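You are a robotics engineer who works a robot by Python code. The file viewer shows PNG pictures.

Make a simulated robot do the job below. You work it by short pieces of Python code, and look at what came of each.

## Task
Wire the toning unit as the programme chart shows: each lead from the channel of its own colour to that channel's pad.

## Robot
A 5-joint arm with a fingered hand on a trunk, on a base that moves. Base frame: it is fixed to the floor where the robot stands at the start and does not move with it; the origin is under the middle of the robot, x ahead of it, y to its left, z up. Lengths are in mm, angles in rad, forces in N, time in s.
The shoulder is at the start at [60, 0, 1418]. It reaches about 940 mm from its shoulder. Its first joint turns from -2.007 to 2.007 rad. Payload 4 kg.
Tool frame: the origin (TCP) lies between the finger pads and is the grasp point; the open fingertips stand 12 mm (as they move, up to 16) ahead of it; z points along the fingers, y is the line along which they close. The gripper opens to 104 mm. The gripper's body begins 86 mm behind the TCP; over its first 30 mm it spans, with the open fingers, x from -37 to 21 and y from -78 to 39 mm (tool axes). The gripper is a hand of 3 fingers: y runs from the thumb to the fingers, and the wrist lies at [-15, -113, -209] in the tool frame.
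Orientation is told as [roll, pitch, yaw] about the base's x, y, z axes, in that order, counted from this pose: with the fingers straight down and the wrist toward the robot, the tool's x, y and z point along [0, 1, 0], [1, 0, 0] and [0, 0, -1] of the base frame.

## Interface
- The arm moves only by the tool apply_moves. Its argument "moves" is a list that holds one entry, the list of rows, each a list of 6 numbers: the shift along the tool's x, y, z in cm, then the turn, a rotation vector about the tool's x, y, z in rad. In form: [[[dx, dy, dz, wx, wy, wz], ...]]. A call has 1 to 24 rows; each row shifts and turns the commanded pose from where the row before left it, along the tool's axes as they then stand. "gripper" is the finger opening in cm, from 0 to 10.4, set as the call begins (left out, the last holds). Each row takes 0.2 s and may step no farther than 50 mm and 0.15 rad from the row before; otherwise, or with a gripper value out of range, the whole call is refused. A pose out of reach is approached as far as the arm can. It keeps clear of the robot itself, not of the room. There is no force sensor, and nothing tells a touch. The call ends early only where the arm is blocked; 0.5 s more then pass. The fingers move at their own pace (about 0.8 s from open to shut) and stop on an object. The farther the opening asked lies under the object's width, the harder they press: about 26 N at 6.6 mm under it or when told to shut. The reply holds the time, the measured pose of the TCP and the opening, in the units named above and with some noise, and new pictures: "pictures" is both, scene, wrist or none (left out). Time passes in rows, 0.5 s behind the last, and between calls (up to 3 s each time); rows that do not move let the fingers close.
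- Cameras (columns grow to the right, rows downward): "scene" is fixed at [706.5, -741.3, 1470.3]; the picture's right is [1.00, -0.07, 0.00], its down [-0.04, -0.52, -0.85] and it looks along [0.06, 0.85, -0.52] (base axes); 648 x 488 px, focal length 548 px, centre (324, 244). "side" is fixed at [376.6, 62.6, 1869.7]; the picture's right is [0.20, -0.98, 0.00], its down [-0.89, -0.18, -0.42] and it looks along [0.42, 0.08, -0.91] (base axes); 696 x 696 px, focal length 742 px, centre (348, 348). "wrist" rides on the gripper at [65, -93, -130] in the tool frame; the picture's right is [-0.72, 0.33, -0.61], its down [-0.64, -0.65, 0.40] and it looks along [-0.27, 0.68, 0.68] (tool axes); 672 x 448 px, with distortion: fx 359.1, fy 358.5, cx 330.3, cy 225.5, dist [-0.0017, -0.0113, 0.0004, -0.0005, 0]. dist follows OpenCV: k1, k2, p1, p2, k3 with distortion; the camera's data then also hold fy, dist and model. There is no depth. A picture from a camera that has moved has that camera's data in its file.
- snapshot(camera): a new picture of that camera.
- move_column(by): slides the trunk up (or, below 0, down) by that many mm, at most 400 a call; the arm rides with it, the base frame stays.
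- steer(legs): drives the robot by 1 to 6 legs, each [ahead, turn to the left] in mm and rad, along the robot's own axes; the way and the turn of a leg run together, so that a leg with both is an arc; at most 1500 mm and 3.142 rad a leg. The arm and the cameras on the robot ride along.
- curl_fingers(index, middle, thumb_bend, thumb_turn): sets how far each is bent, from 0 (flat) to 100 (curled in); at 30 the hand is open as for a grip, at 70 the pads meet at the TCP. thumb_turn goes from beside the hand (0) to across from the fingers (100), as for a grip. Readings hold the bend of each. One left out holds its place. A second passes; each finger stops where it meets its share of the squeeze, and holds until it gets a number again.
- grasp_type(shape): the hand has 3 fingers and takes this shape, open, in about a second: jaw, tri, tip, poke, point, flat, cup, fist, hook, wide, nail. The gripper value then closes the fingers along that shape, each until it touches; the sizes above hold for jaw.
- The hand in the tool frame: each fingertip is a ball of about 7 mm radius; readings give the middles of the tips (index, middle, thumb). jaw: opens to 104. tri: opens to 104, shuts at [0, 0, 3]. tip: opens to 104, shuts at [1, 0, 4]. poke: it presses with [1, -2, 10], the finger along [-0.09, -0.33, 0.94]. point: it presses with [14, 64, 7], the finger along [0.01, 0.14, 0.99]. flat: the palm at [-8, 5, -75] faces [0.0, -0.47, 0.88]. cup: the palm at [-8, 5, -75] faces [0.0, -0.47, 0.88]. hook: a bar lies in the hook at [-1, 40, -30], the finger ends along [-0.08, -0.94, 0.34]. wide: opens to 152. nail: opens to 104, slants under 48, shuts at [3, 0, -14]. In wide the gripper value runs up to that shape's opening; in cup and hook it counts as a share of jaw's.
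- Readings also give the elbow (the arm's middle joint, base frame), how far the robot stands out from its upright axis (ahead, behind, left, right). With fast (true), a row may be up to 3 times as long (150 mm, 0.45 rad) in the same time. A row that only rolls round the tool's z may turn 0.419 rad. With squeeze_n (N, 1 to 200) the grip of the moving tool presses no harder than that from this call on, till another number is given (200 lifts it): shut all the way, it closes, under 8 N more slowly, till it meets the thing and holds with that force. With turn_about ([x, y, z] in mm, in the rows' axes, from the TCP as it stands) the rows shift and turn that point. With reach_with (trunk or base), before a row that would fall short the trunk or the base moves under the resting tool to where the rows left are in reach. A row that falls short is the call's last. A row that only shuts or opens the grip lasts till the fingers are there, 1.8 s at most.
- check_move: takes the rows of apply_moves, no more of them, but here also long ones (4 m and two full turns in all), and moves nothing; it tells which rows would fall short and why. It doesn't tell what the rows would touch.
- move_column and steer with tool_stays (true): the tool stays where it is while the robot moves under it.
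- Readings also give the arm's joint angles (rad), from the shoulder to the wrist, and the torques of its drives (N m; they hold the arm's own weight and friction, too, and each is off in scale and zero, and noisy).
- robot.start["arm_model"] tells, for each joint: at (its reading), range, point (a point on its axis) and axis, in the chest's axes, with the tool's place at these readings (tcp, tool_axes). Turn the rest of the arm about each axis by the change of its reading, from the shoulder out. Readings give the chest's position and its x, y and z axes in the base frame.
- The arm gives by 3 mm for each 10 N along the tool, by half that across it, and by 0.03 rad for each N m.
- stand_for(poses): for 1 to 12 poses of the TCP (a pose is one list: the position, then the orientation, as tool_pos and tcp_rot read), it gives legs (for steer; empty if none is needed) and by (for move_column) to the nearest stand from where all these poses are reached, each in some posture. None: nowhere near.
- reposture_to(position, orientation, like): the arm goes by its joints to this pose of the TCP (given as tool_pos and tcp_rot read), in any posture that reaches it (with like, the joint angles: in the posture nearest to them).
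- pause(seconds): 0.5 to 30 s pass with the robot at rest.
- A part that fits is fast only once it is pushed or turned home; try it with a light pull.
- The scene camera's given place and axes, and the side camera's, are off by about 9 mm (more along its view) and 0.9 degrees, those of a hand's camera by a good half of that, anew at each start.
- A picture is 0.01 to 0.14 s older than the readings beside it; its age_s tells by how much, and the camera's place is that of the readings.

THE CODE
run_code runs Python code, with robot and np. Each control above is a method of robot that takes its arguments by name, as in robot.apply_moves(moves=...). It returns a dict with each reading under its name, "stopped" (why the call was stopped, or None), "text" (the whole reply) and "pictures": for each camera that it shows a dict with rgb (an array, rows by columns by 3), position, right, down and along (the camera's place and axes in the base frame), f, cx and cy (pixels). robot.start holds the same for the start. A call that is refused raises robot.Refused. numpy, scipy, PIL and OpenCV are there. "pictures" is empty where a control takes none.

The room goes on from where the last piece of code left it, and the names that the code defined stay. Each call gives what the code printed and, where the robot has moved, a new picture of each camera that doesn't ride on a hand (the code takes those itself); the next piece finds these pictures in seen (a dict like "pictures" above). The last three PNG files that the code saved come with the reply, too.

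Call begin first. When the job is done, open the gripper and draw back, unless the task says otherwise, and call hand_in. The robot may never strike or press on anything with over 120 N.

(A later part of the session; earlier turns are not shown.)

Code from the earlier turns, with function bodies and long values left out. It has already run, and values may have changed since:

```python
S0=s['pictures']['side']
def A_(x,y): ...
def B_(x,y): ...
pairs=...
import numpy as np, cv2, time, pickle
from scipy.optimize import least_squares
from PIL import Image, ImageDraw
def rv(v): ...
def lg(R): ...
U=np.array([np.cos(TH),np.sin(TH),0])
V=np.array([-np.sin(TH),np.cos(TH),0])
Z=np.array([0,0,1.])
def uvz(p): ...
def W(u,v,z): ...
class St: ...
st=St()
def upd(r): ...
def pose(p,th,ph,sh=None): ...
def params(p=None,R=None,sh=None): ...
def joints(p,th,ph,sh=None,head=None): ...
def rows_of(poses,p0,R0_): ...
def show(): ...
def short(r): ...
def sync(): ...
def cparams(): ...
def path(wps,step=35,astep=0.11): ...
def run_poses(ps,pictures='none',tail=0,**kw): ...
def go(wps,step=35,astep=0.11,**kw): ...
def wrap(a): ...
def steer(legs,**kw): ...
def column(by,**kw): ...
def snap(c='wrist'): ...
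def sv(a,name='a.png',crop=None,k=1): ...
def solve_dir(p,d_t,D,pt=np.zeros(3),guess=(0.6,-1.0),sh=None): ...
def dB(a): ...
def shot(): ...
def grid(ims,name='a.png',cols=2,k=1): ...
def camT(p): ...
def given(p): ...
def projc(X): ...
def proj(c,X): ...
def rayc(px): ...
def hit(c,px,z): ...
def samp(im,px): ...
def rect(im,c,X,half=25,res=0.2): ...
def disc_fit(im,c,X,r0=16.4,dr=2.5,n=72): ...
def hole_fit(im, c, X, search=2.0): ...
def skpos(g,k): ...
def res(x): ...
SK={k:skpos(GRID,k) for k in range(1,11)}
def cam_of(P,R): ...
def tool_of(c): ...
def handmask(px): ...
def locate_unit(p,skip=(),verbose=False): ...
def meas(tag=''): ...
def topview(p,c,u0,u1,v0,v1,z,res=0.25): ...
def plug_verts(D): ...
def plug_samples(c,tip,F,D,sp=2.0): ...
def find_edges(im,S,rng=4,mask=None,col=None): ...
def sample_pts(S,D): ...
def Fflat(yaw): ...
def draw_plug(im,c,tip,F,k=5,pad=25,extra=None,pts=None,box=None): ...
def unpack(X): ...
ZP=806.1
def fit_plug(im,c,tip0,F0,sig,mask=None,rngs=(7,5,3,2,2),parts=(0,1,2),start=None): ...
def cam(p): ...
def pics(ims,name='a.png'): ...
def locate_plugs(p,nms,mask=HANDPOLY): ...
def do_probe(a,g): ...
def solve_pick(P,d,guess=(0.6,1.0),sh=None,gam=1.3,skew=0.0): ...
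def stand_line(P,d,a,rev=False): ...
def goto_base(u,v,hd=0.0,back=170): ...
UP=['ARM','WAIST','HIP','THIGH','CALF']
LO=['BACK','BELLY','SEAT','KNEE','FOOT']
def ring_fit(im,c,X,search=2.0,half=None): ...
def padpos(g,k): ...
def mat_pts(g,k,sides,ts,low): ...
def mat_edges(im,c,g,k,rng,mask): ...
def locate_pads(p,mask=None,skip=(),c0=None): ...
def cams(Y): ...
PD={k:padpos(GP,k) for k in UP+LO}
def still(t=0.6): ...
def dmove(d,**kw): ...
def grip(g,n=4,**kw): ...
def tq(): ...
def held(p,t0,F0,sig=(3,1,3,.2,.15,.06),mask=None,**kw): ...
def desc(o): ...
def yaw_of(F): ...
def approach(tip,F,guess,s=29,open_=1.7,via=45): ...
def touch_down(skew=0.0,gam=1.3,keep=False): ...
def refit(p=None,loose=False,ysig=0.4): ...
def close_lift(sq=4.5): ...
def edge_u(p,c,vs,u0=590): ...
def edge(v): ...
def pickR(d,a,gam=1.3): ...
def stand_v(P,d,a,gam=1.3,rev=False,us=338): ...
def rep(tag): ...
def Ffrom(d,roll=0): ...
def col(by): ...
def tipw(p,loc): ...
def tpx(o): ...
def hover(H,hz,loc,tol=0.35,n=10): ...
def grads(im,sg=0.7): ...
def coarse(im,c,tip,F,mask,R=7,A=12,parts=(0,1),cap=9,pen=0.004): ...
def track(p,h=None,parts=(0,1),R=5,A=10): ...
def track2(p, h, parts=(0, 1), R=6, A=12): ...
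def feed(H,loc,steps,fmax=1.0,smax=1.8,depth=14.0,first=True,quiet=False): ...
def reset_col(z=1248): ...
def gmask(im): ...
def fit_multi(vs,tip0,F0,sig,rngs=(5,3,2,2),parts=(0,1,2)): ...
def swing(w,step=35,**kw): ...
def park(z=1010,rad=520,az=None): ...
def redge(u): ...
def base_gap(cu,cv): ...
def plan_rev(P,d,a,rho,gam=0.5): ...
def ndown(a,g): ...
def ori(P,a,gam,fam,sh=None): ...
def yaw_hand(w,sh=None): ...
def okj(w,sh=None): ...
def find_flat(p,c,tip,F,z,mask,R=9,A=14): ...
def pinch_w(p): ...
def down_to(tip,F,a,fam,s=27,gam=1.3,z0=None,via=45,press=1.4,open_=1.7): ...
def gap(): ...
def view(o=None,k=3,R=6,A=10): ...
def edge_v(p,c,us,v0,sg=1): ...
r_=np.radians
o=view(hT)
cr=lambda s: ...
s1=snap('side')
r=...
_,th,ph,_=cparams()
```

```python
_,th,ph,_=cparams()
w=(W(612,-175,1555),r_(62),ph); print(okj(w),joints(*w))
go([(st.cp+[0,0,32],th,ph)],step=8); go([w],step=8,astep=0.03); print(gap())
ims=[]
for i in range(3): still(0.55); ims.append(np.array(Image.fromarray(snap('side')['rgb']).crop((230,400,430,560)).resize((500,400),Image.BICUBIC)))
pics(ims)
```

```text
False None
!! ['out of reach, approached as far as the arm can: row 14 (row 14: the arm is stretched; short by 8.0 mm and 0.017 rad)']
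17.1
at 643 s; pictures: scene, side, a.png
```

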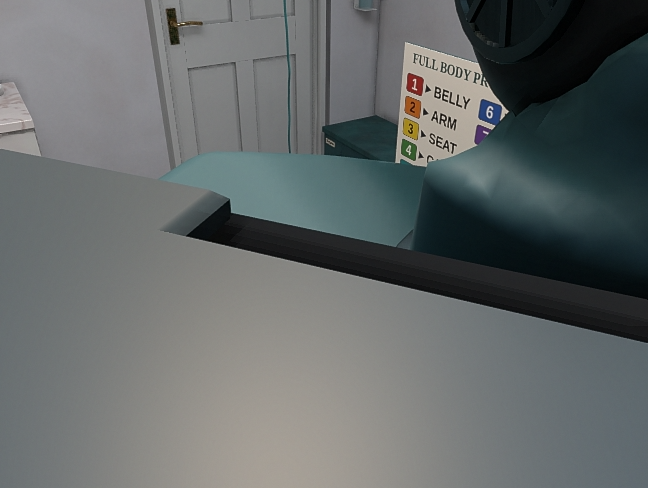

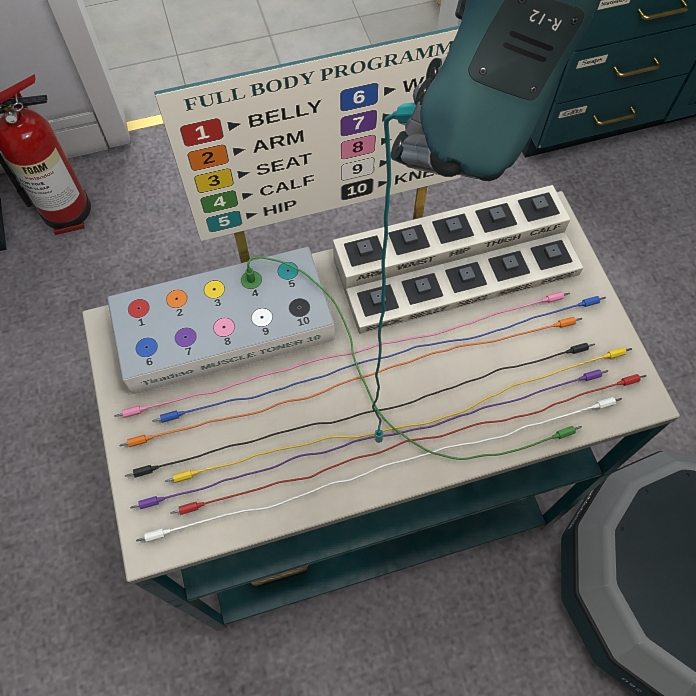

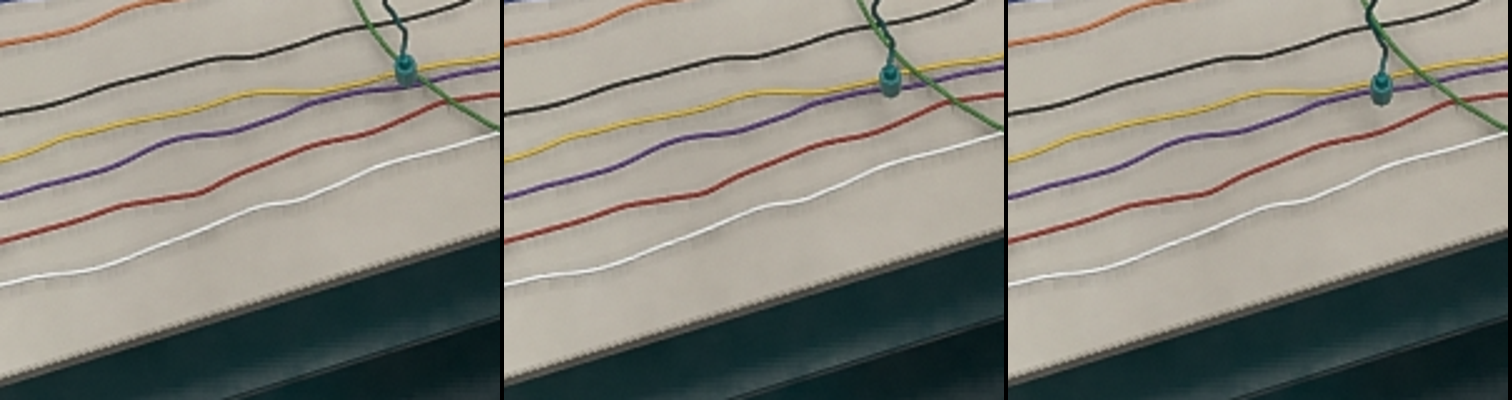

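```python
# correct the side camera by the mapped sockets and pads
def projS(X,Sp):
    Y=(np.atleast_2d(X)-Sp[0])@Sp[1]; return np.c_[742*Y[:,0]/Y[:,2]+348,742*Y[:,1]/Y[:,2]+348]
sp={1:B_(205,273),2:B_(338,240),3:B_(470,207),4:B_(599,174),5:B_(728,142),6:B_(233,410),7:B_(369,374),8:B_(503,339),9:B_(636,305),10:B_(767,271)}
Xs=[SK[k] for k in sp]+[PD[k] for k in UP+LO]+[W(619.4,49-27,ZP),W(840.5,102.3-27,ZP),W(663.3,-709.6+27,ZP),W(810.7,-710+27,ZP)]
qs=list(sp.values())+[pairs[k][0] for k in UP+LO]+[B_(404,1088),B_(180,635),A_(1326,878),A_(1166,564)]
Sg=given(S0); qs=np.array(qs)-0.4
so=least_squares(lambda d:np.r_[(projS(np.array(Xs),(Sg[0]+d[:3],rv(d[3:])@Sg[1]))-qs).ravel()/.4,d[:3]/10,d[3:]/.02],np.zeros(6)); SC=(Sg[0]+so.x[:3],rv(so.x[3:])@Sg[1]); print(so.x,so.fun[:-6].std()*.4)
def hitS(px,z):
    d=SC[1]@np.array([(px[0]-348)/742,(px[1]-348)/742,1]); return uvz(SC[0]+d*(z-SC[0][2])/d[2])
def sideview(im,u0=570,u1=1040,v0=-770,v1=150,z=803,res=0.6,name=None,marks=True):
    uu=np.arange(u1,u0,-res);vv=np.arange(v1,v0,-res);a,b=np.meshgrid(vv,uu)
    px=projS((b[...,None]*U+a[...,None]*V+z*Z).reshape(-1,3),SC).reshape(len(uu),len(vv),2).astype(np.float32)
    I=Image.fromarray(cv2.remap(im['rgb'],px[...,0],px[...,1],cv2.INTER_CUBIC)); d=ImageDraw.Draw(I)
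    for v in range(int(np.ceil(v0/50)*50),v1,50): x=(v1-v)/res; d.line((x,I.height-8,x,I.height),fill='yellow'); d.text((x+2,I.height-18),str(v),fill='yellow')
    for u in range(int(np.ceil(u0/50)*50),u1,50): y=(u1-u)/res; d.line((0,y,8,y),fill='yellow'); d.text((10,y-5),str(u),fill='yellow')
    if name: I.save(name)
    return np.array(I)
print(uvz(st.p),hitS((378,436),865))
_,th,ph,_=cparams(); w=(W(596,-245,st.cp[2]),th-0.05,ph); print(joints(*w)); go([w],step=8); still(4); print(gap(),uvz(st.p))
sideview(snap('side'),570,760,-450,-100,z=865,res=0.4,name='a.png');
```

```text
[-10.97  -3.01   2.53   0.    -0.02  -0.  ] 0.1623965687981031
[ 633.81 -251.59 1554.1 ] [ 672.29 -265.84  865.  ]
{'q1': np.float64(-0.7374638943665204), 'up': np.float64(-0.6890651330070812), 'el': np.float64(0.4145224392429956), 'wr': np.float64(1.4058050362618555), 'ph': np.float64(-1.488648119409128), 'D': np.float64(682.6770629417147), 'rho': np.float64(606.3855572768565)}
17.0 [ 595.1  -245.32 1553.4 ]
at 651 s; pictures: scene, side, a.png
```

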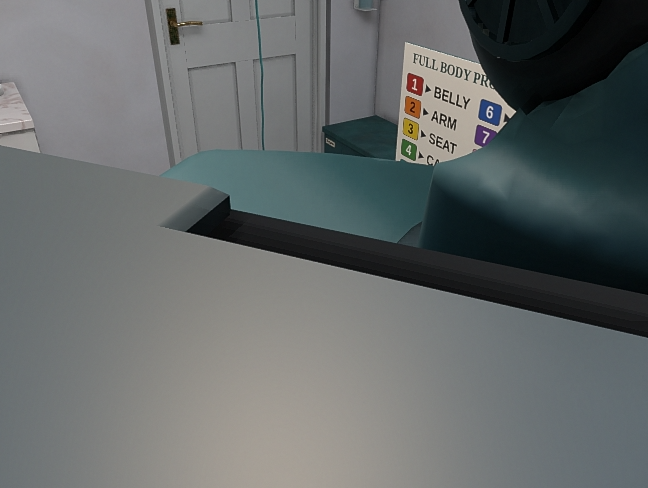

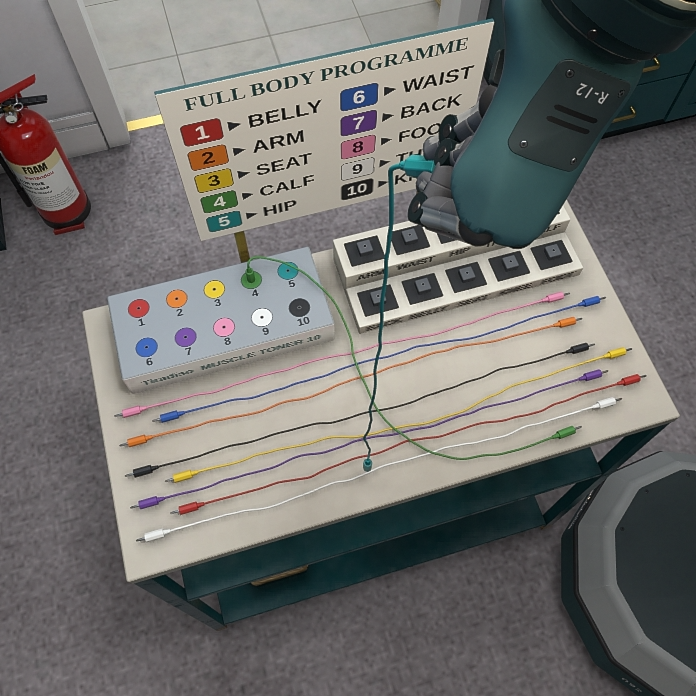

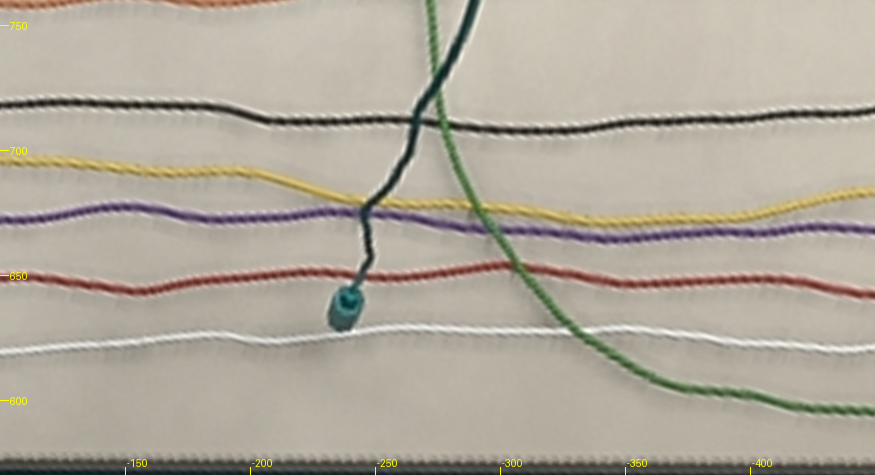

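```python
_,th,ph,_=cparams(); z0=st.cp[2]
go([(W(577,-245,z0),th,ph)],step=6); still(3)
go([(W(577,-245,z0-32),th,ph)],step=8); still(0.5)
go([(W(577,-290,z0-50),th,ph),(W(580,-350,z0-110),th,ph),(W(590,-400,z0-170),th,ph)],step=8); still(1); print(gap())
sideview(snap('side'),570,760,-450,-100,z=806,res=0.4,name='a.png');
```

```text
17.1
at 664 s; pictures: scene, side, a.png
```

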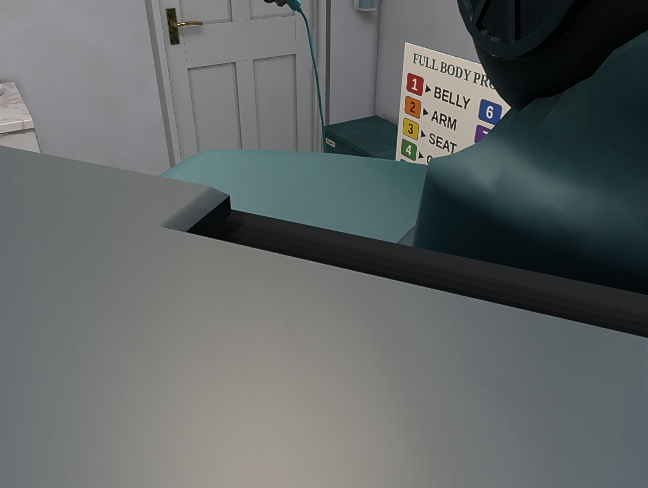

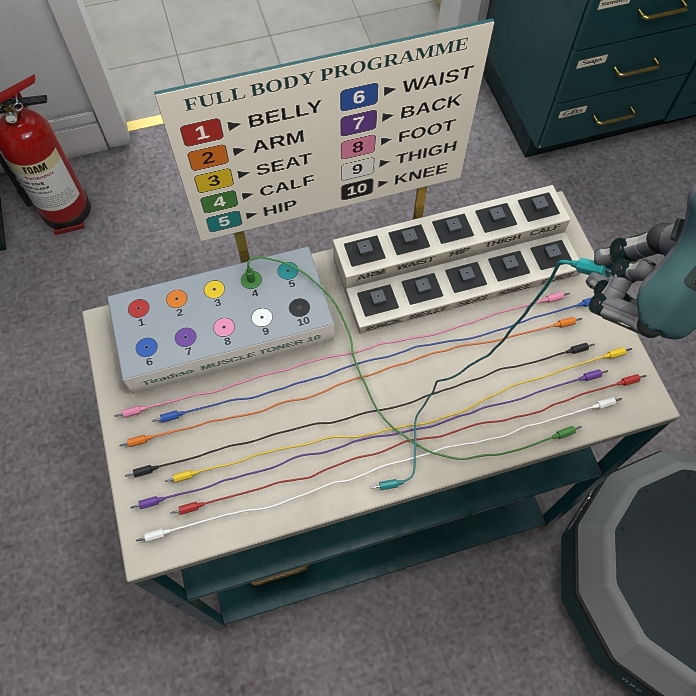

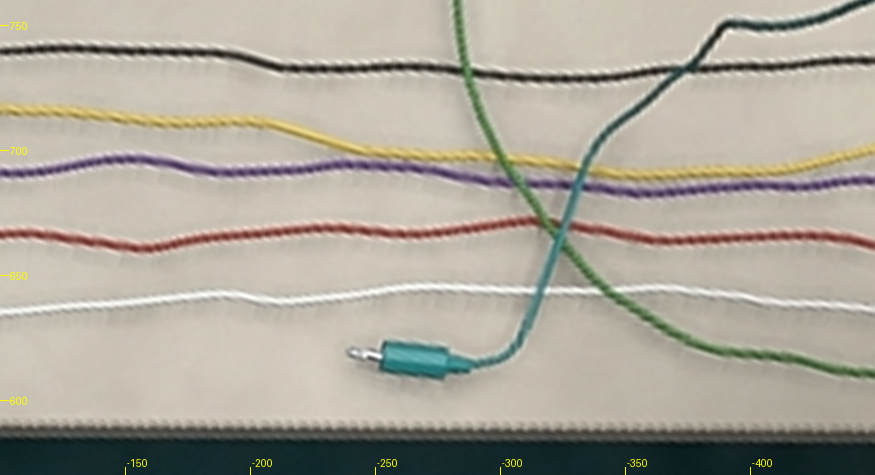

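```python
show(); print(st.r['text'])
sv(snap('scene'),'a.png',k=2); sv(snap('side'),'b.png',k=1.5); sv(snap('wrist'),'c.png',k=1.5)
```

```text
uvz [ 588.66 -400.47 1383.3 ] az/th/ph deg [ 75.58  64.51 -85.05] off 0.0004 w 1.6 q [-0.69  0.32  1.85  0.53 -1.48] sh [ 421.72 -914.15 1462.9 ] head 35.9 err [-0.96 -1.05 -1.5 ] [ 0.27  0.18 -0.18]
time_s: 664.1
tool_pos: [707.9, -76.0, 1383.3]
tcp_rot: [-0.523, 0.539, 2.997]
width: 1.6
shape: tip
bend: [68.0, 98.0, 69.0, 100.0]
fingertips: [[1.9, 7.8, 4.1], [-7.6, -2.9, -53.8], [1.2, -9.3, 3.3]]
joint angles: [-0.693, 0.319, 0.0, 1.854, 0.0, 0.527, -1.482]
joint torques: [-0.62, -13.24, -0.2, -7.2, -0.05, -0.36, -0.07]
elbow: [768.3, -468.3, 1775.7]
trunk travel left (down, up): [-974.0, 16.0]
robot x, y, heading: [776.8, -664.6, 1.117]
stands out: [515.0, 286.0, 389.0, 326.0]
chest position: [776.3, -661.7, 1462.9]
chest axes: [[0.438, 0.899, 0.0], [-0.899, 0.438, -0.0002], [-0.0001, 0.0001, 1.0]]
at 664 s; pictures: a.png, b.png, c.png
```

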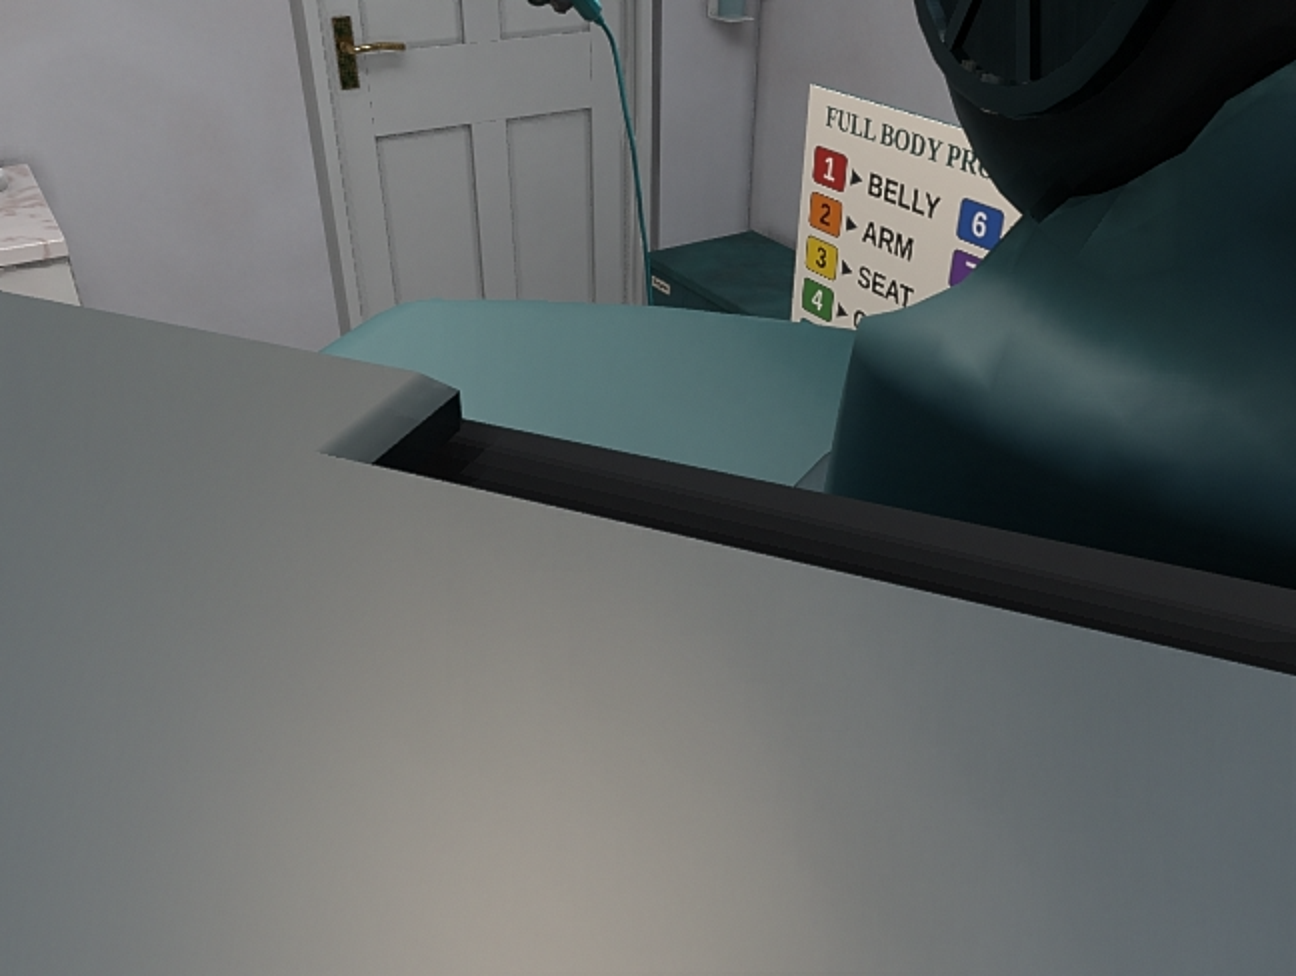

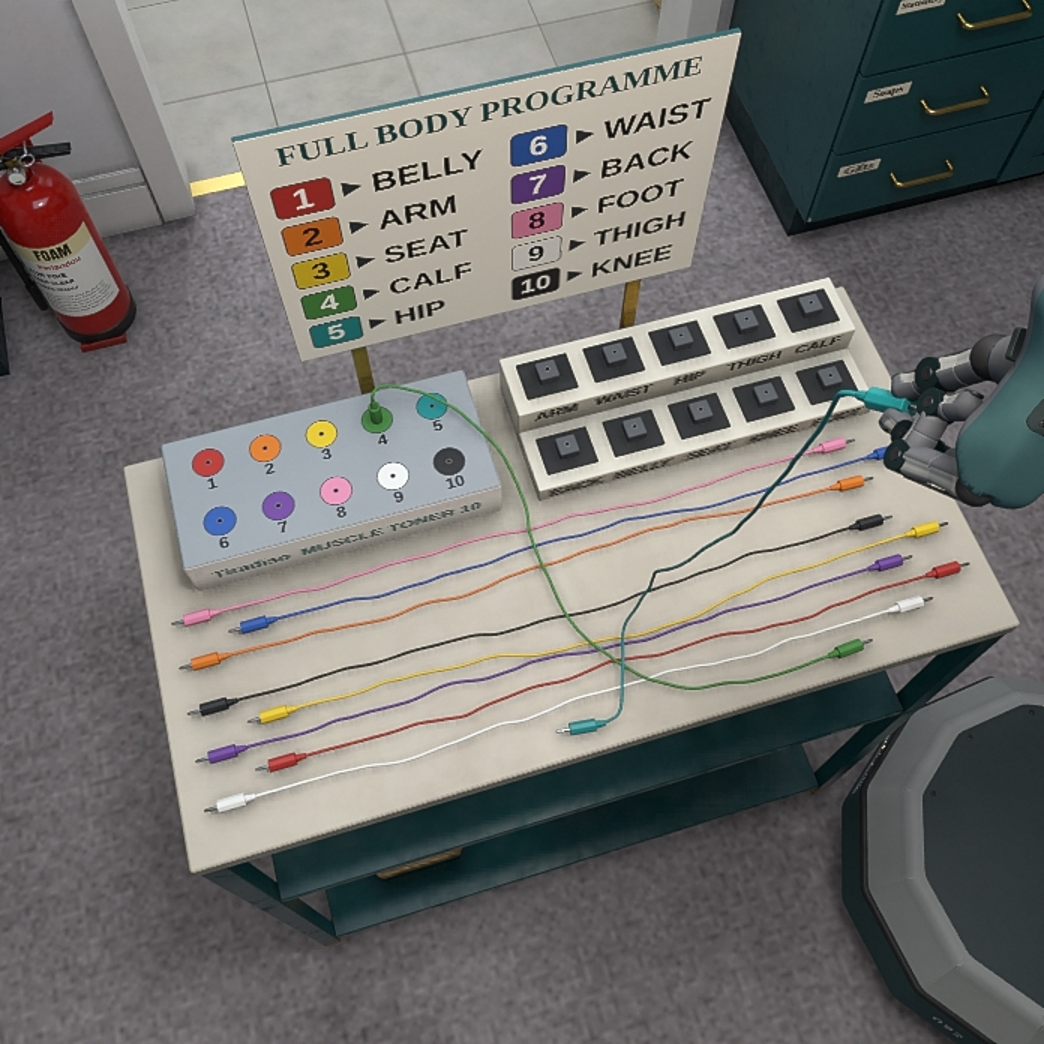

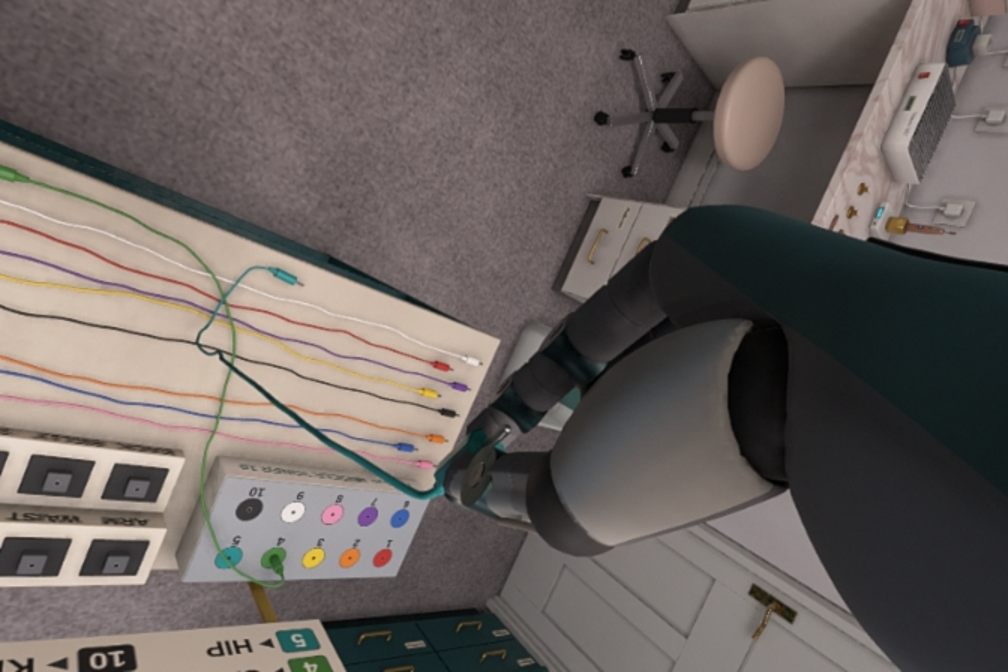

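```python
et=st.R.T@W(40,7,-12); print(et)
cps=np.array([(628,-393),(660,-398),(700,-400),(780,-370),(840,-400),(850,-470),(800,-530),(768,-590),(762,-640)],float)
cum=np.r_[0,np.cumsum(np.linalg.norm(np.diff(cps,axis=0),axis=1))]; print(cum)
_,th0,ph0,_=cparams()
LW=[]
for (u,v),s in zip(cps,cum):
    t=min(1,s/400); th=th0+(np.radians(44)-th0)*t; ph=ph0+(np.radians(45)-ph0)*t
    z=1383-s*1.03-(10 if s>0 else 0)
    P=W(u,v,z)
    R=pose(P,th,ph)[1]; off=R@et; P=P-off*[1,1,0]
    w=(P,th,ph); j=joints(*w); print(uvz(P),uvz(off),okj(w),j and {k:round(float(x),2) for k,x in j.items()})
    LW.append(w)
```

```text
[-13.1  -17.91  36.06]
[  0.    32.39  72.44 157.88 224.96 295.67 373.77 441.77 492.13]
[ 587.64 -397.45 1383.  ] [ 40.36   4.45 -12.02] True {'q1': -0.7, 'up': -1.14, 'el': 1.63, 'wr': 0.64, 'ph': -1.49, 'D': 478.84, 'rho': 457.7}
[ 620.47 -394.02 1339.64] [ 39.53  -3.98 -14.66] True {'q1': -0.63, 'up': -1.04, 'el': 1.62, 'wr': 0.52, 'ph': -1.3, 'D': 480.87, 'rho': 470.89}
[ 664.25 -386.8  1298.39] [ 35.75 -13.2  -18.46] True {'q1': -0.55, 'up': -0.92, 'el': 1.56, 'wr': 0.42, 'ph': -1.08, 'D': 495.44, 'rho': 492.27}
[ 758.82 -345.74 1210.39] [ 21.18 -24.26 -27.49] True {'q1': -0.42, 'up': -0.58, 'el': 1.26, 'wr': 0.31, 'ph': -0.59, 'D': 563.83, 'rho': 562.73}
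[ 834.1  -375.35 1141.29] [  5.9  -24.65 -33.92] True {'q1': -0.28, 'up': -0.42, 'el': 1.19, 'wr': 0.15, 'ph': -0.21, 'D': 578.0, 'rho': 567.29}
[ 858.09 -453.87 1068.46] [ -8.09 -16.13 -38.31] True {'q1': -0.15, 'up': -0.33, 'el': 1.37, 'wr': -0.17, 'ph': 0.19, 'D': 541.29, 'rho': 504.94}
[ 817.29 -529.07  988.01] [-17.29  -0.93 -38.64] True {'q1': -0.09, 'up': -0.17, 'el': 1.56, 'wr': -0.6, 'ph': 0.64, 'D': 495.91, 'rho': 399.53}
[ 786.85 -595.63  917.97] [-18.85   5.63 -37.5 ] True {'q1': -0.02, 'up': 0.04, 'el': 1.57, 'wr': -0.85, 'ph': 0.79, 'D': 492.59, 'rho': 323.86}
[ 780.33 -647.13  866.1 ] [-18.33   7.13 -37.5 ] True {'q1': 0.07, 'up': 0.21, 'el': 1.5, 'wr': -0.94, 'ph': 0.79, 'D': 510.82, 'rho': 286.33}
at 664 s; pictures: none, as the robot has not moved
```

```python
go(LW[1:5],step=9,astep=0.05,tail=3); show(); print(gap())
im=snap('side'); sv(im,'b.png',k=1.5); sv(snap('wrist'),'c.png',k=1.5)
```

```text
uvz [ 832.97 -373.91 1137.  ] az/th/ph deg [ 52.11  53.15 -11.92] off -0.0011 w 1.6 q [-0.28  1.05  1.4   0.04 -0.21] sh [ 421.72 -914.15 1462.9 ] head 35.9 err [-1.68  0.74 -4.29] [-0.04  0.01  0.06]
17.1
at 674 s; pictures: scene, side, b.png, c.png
```

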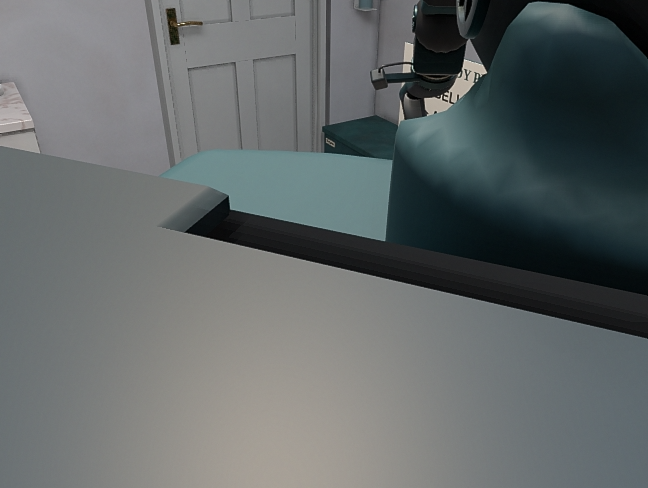

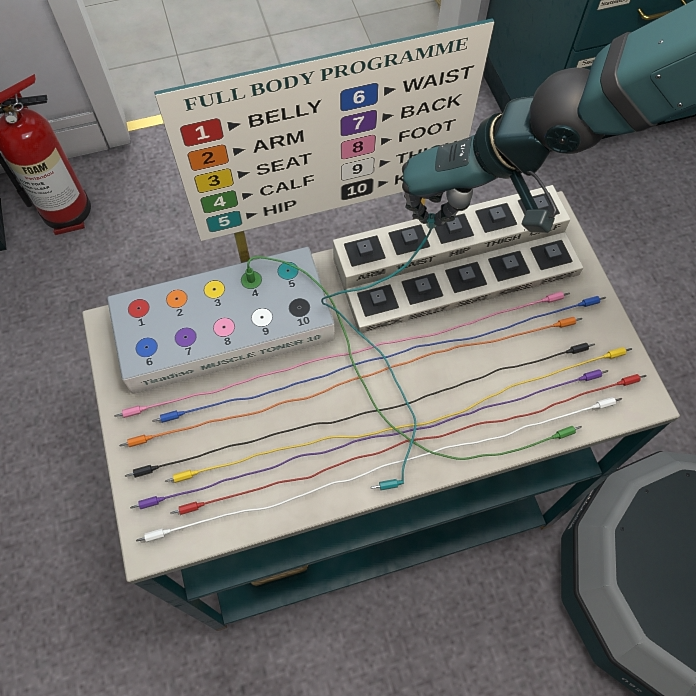

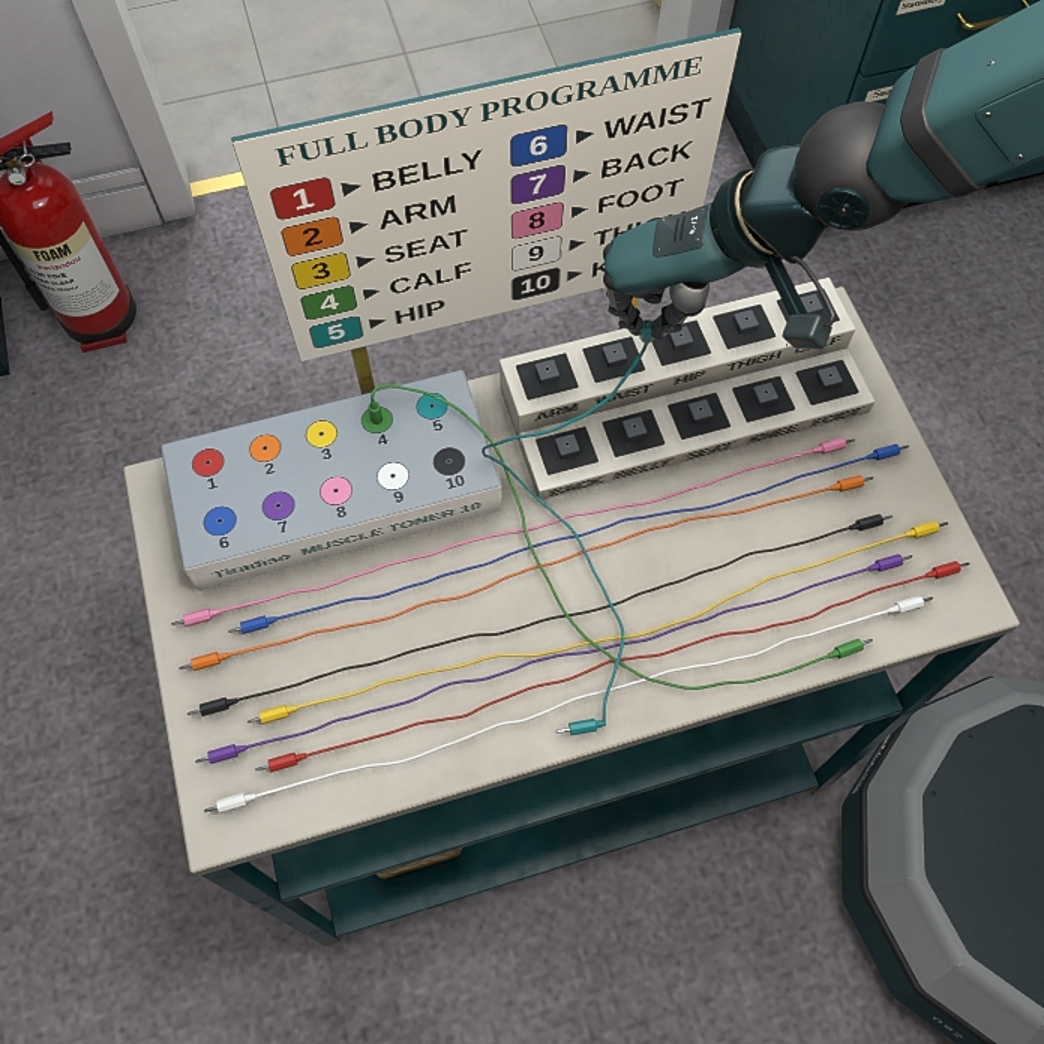

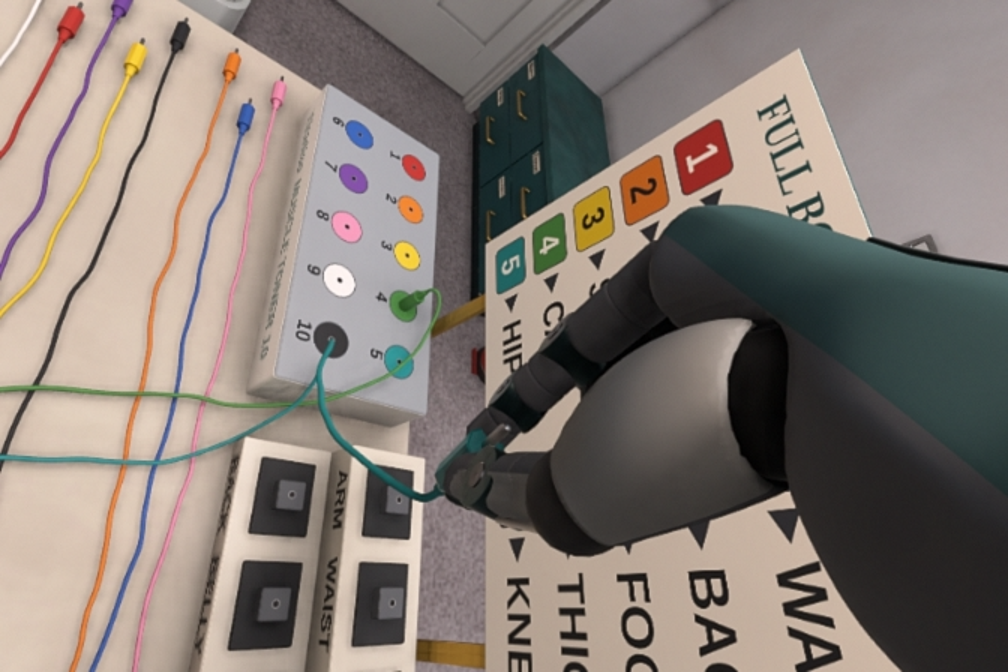

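```python
go(LW[5:],step=9,astep=0.05,tail=3); show(); print(gap())
im=snap('side'); sv(im,'b.png',k=1.5); sv(snap('wrist'),'c.png',k=1.5)
```

```text
uvz [ 779.45 -646.54  863.8 ] az/th/ph deg [32.27 43.84 45.14] off -0.0012 w 1.3 q [ 0.07  1.67  1.71 -1.04  0.79] sh [ 421.8  -914.19 1462.89] head 35.9 err [-1.06  0.1  -2.3 ] [ 0.17 -0.03  0.02]
17.1
at 686 s; pictures: scene, side, b.png, c.png
```

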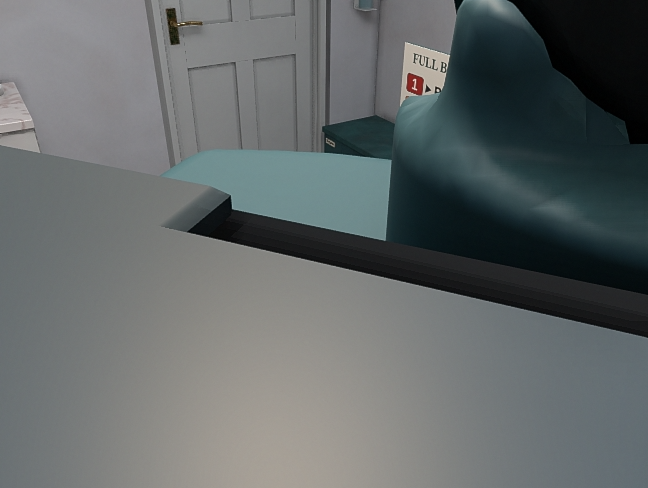

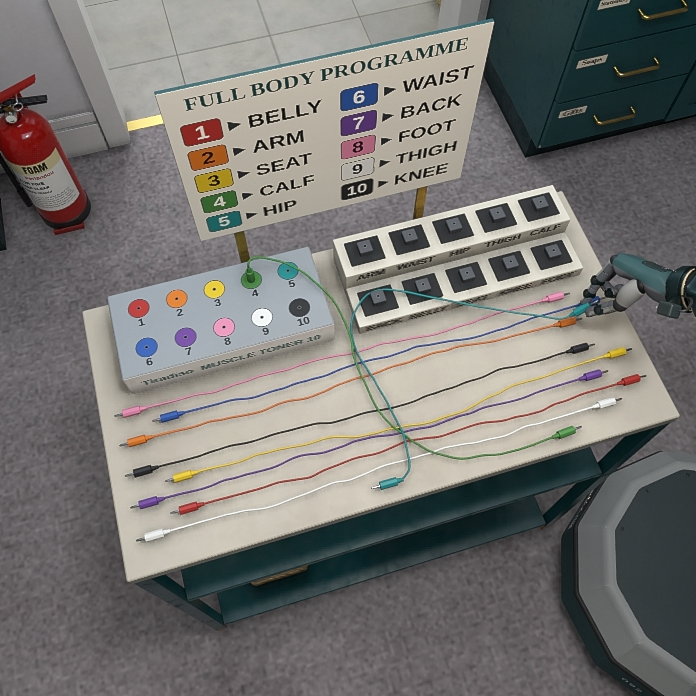

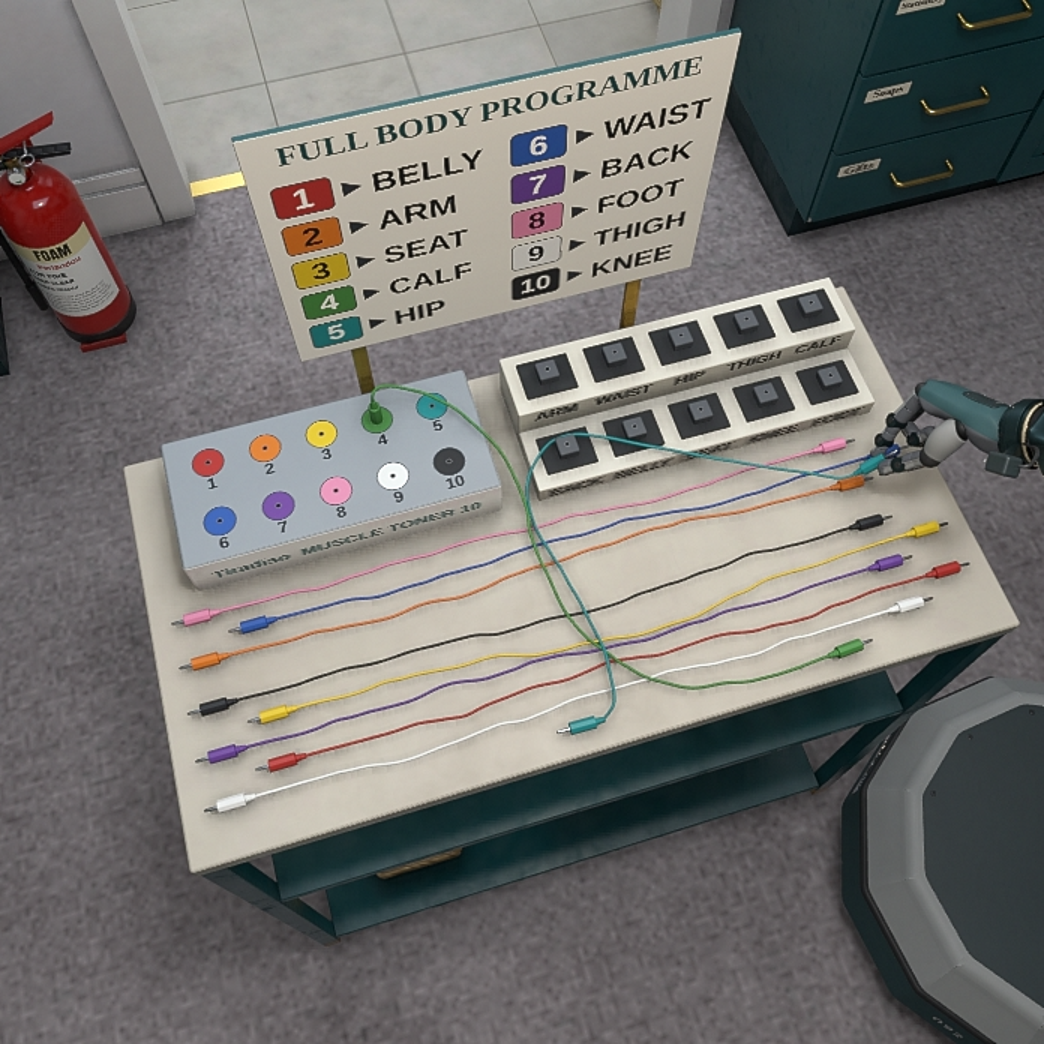

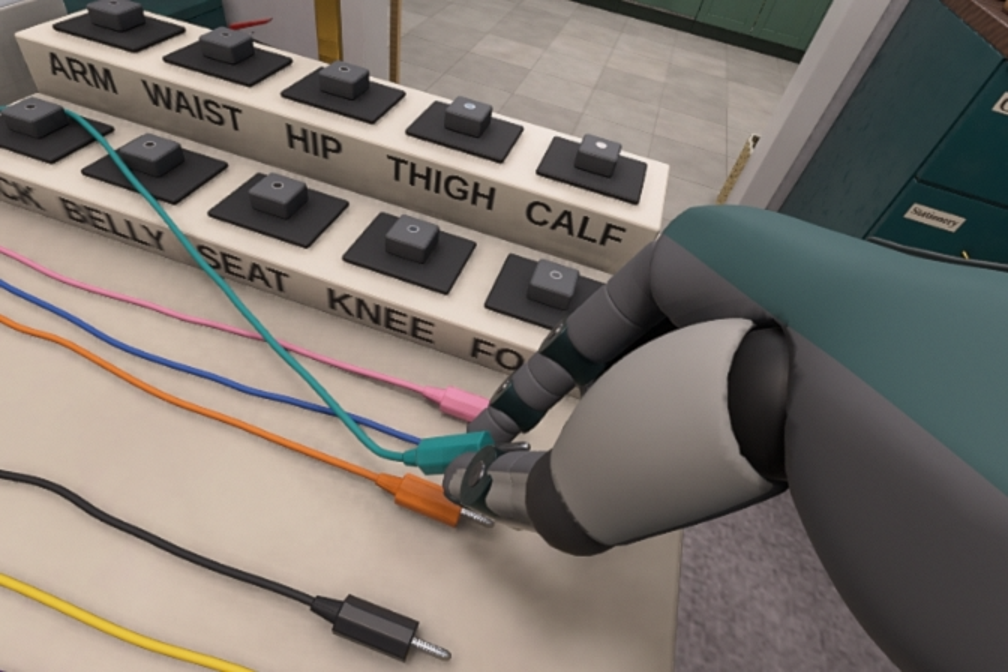

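```python
th,ph=np.radians([44,45])
wp=[(W(775,-630,930),th,ph),(W(770,-580,1030),th,ph),(W(760,-520,1110),th,ph),(W(735,-500,1130),th,ph)]
print([okj(w) for w in wp])
go(wp,step=9,astep=0.05,tail=3); show(); print(gap())
im=snap('side'); sv(im,'b.png',k=1.5); sv(snap('wrist'),'c.png',k=1.5)
```

```text
[np.True_, np.True_, np.True_, np.True_]
uvz [ 733.27 -499.91 1127.1 ] az/th/ph deg [49.12 43.81 45.14] off 0.0000 w 3.5 q [-0.23  0.88  2.16 -0.7   0.79] sh [ 421.8  -914.19 1462.89] head 35.9 err [-1.57 -0.73 -2.9 ] [0.21 0.05 0.05]
17.7
at 695 s; pictures: scene, side, b.png, c.png
```

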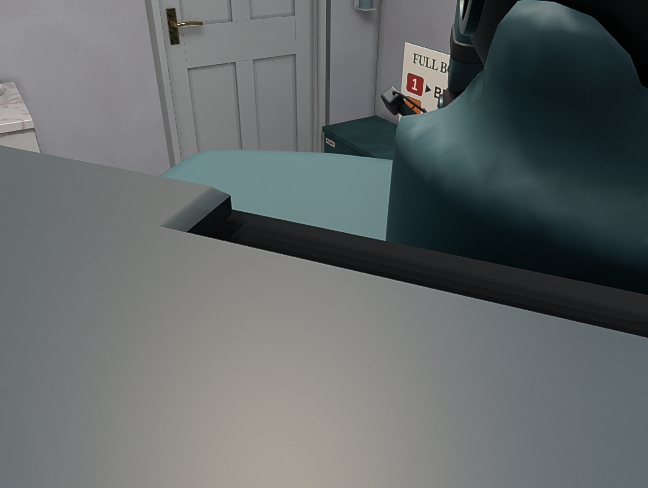

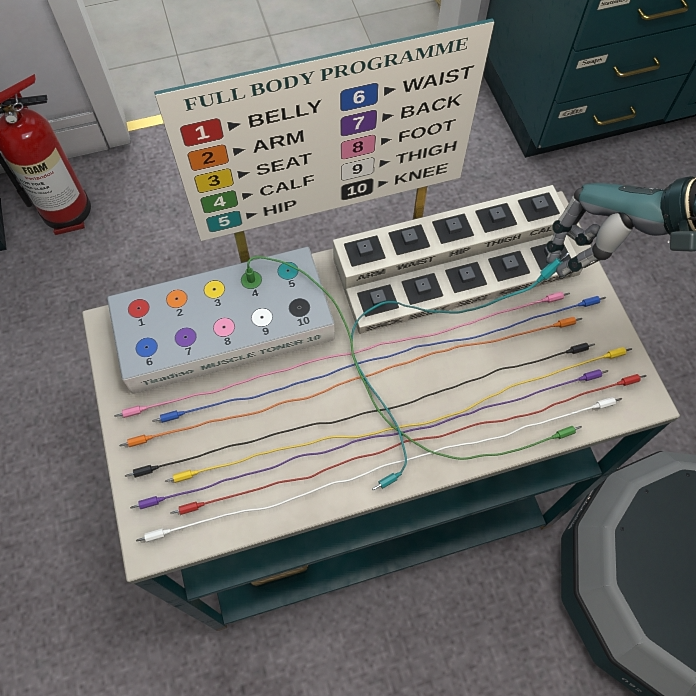

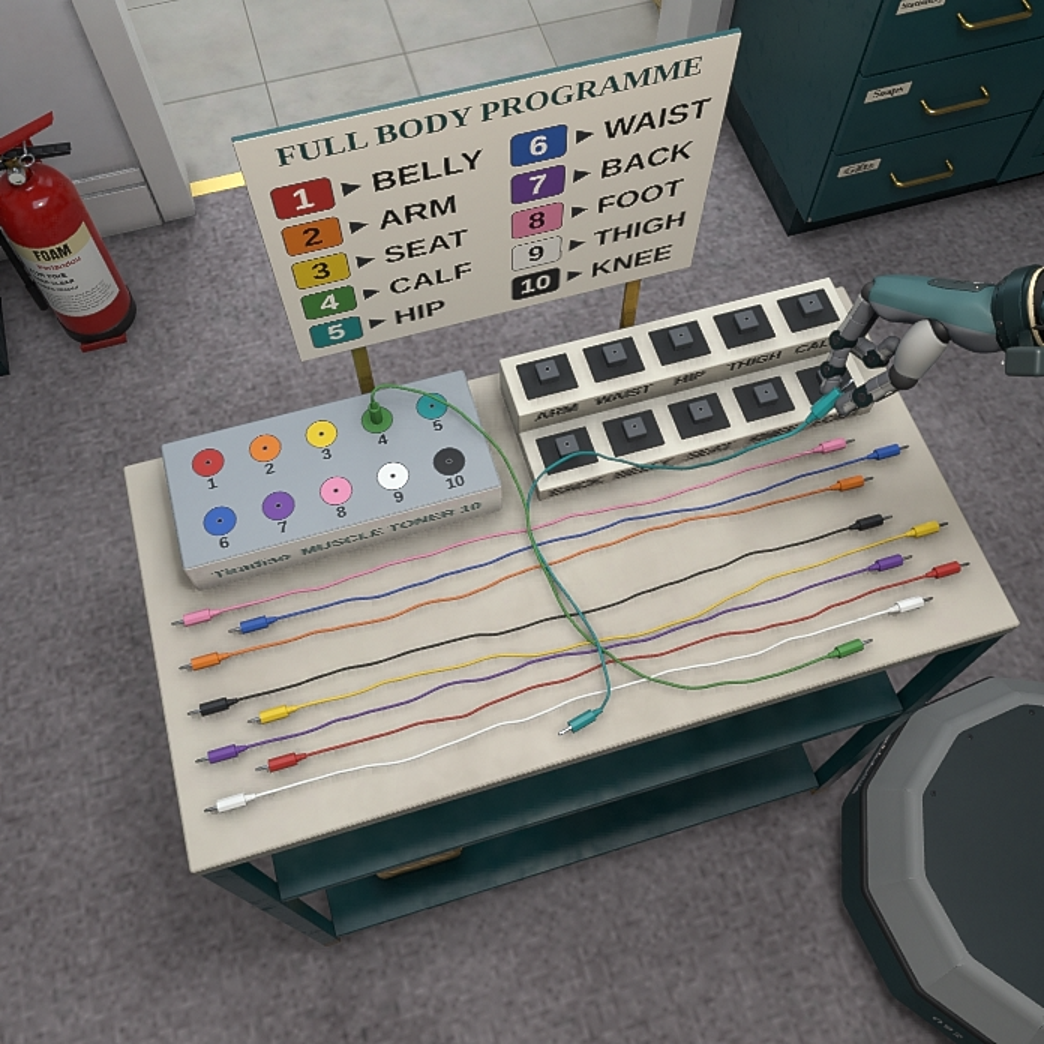

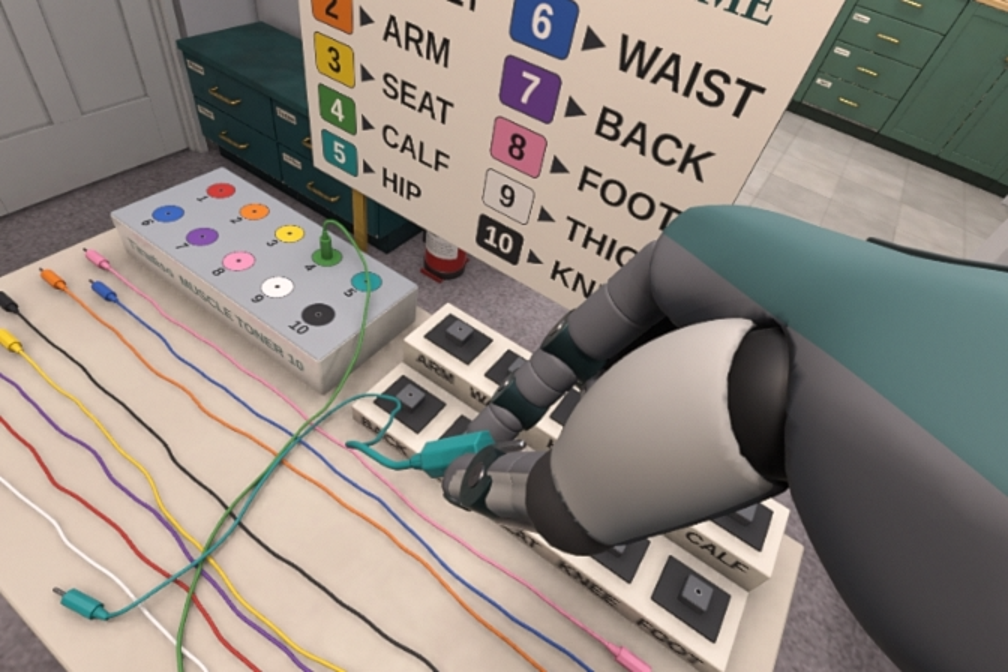

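```python
wp=[(W(720,-580,1050),th,ph),(W(730,-650,950),th,ph),(W(755,-690,880),th,ph),(W(766,-695,845),np.radians(40),np.radians(47))]
print([okj(w) for w in wp])
go(wp,step=9,astep=0.05,tail=3); show(); print(gap())
im=snap('side'); sv(im,'b.png',k=1.5); sv(snap('wrist'),'c.png',k=1.5)
```

```text
[np.True_, np.True_, np.True_, np.True_]
uvz [ 764.35 -695.61  843.  ] az/th/ph deg [27.36 40.03 47.18] off 0.0044 w 3.8 q [ 0.15  1.8   1.7  -1.23  0.83] sh [ 421.61 -914.77 1462.3 ] head 35.9 err [-1.16 -1.32 -2.  ] [0.15 0.26 0.01]
17.1
at 704 s; pictures: scene, side, b.png, c.png
```

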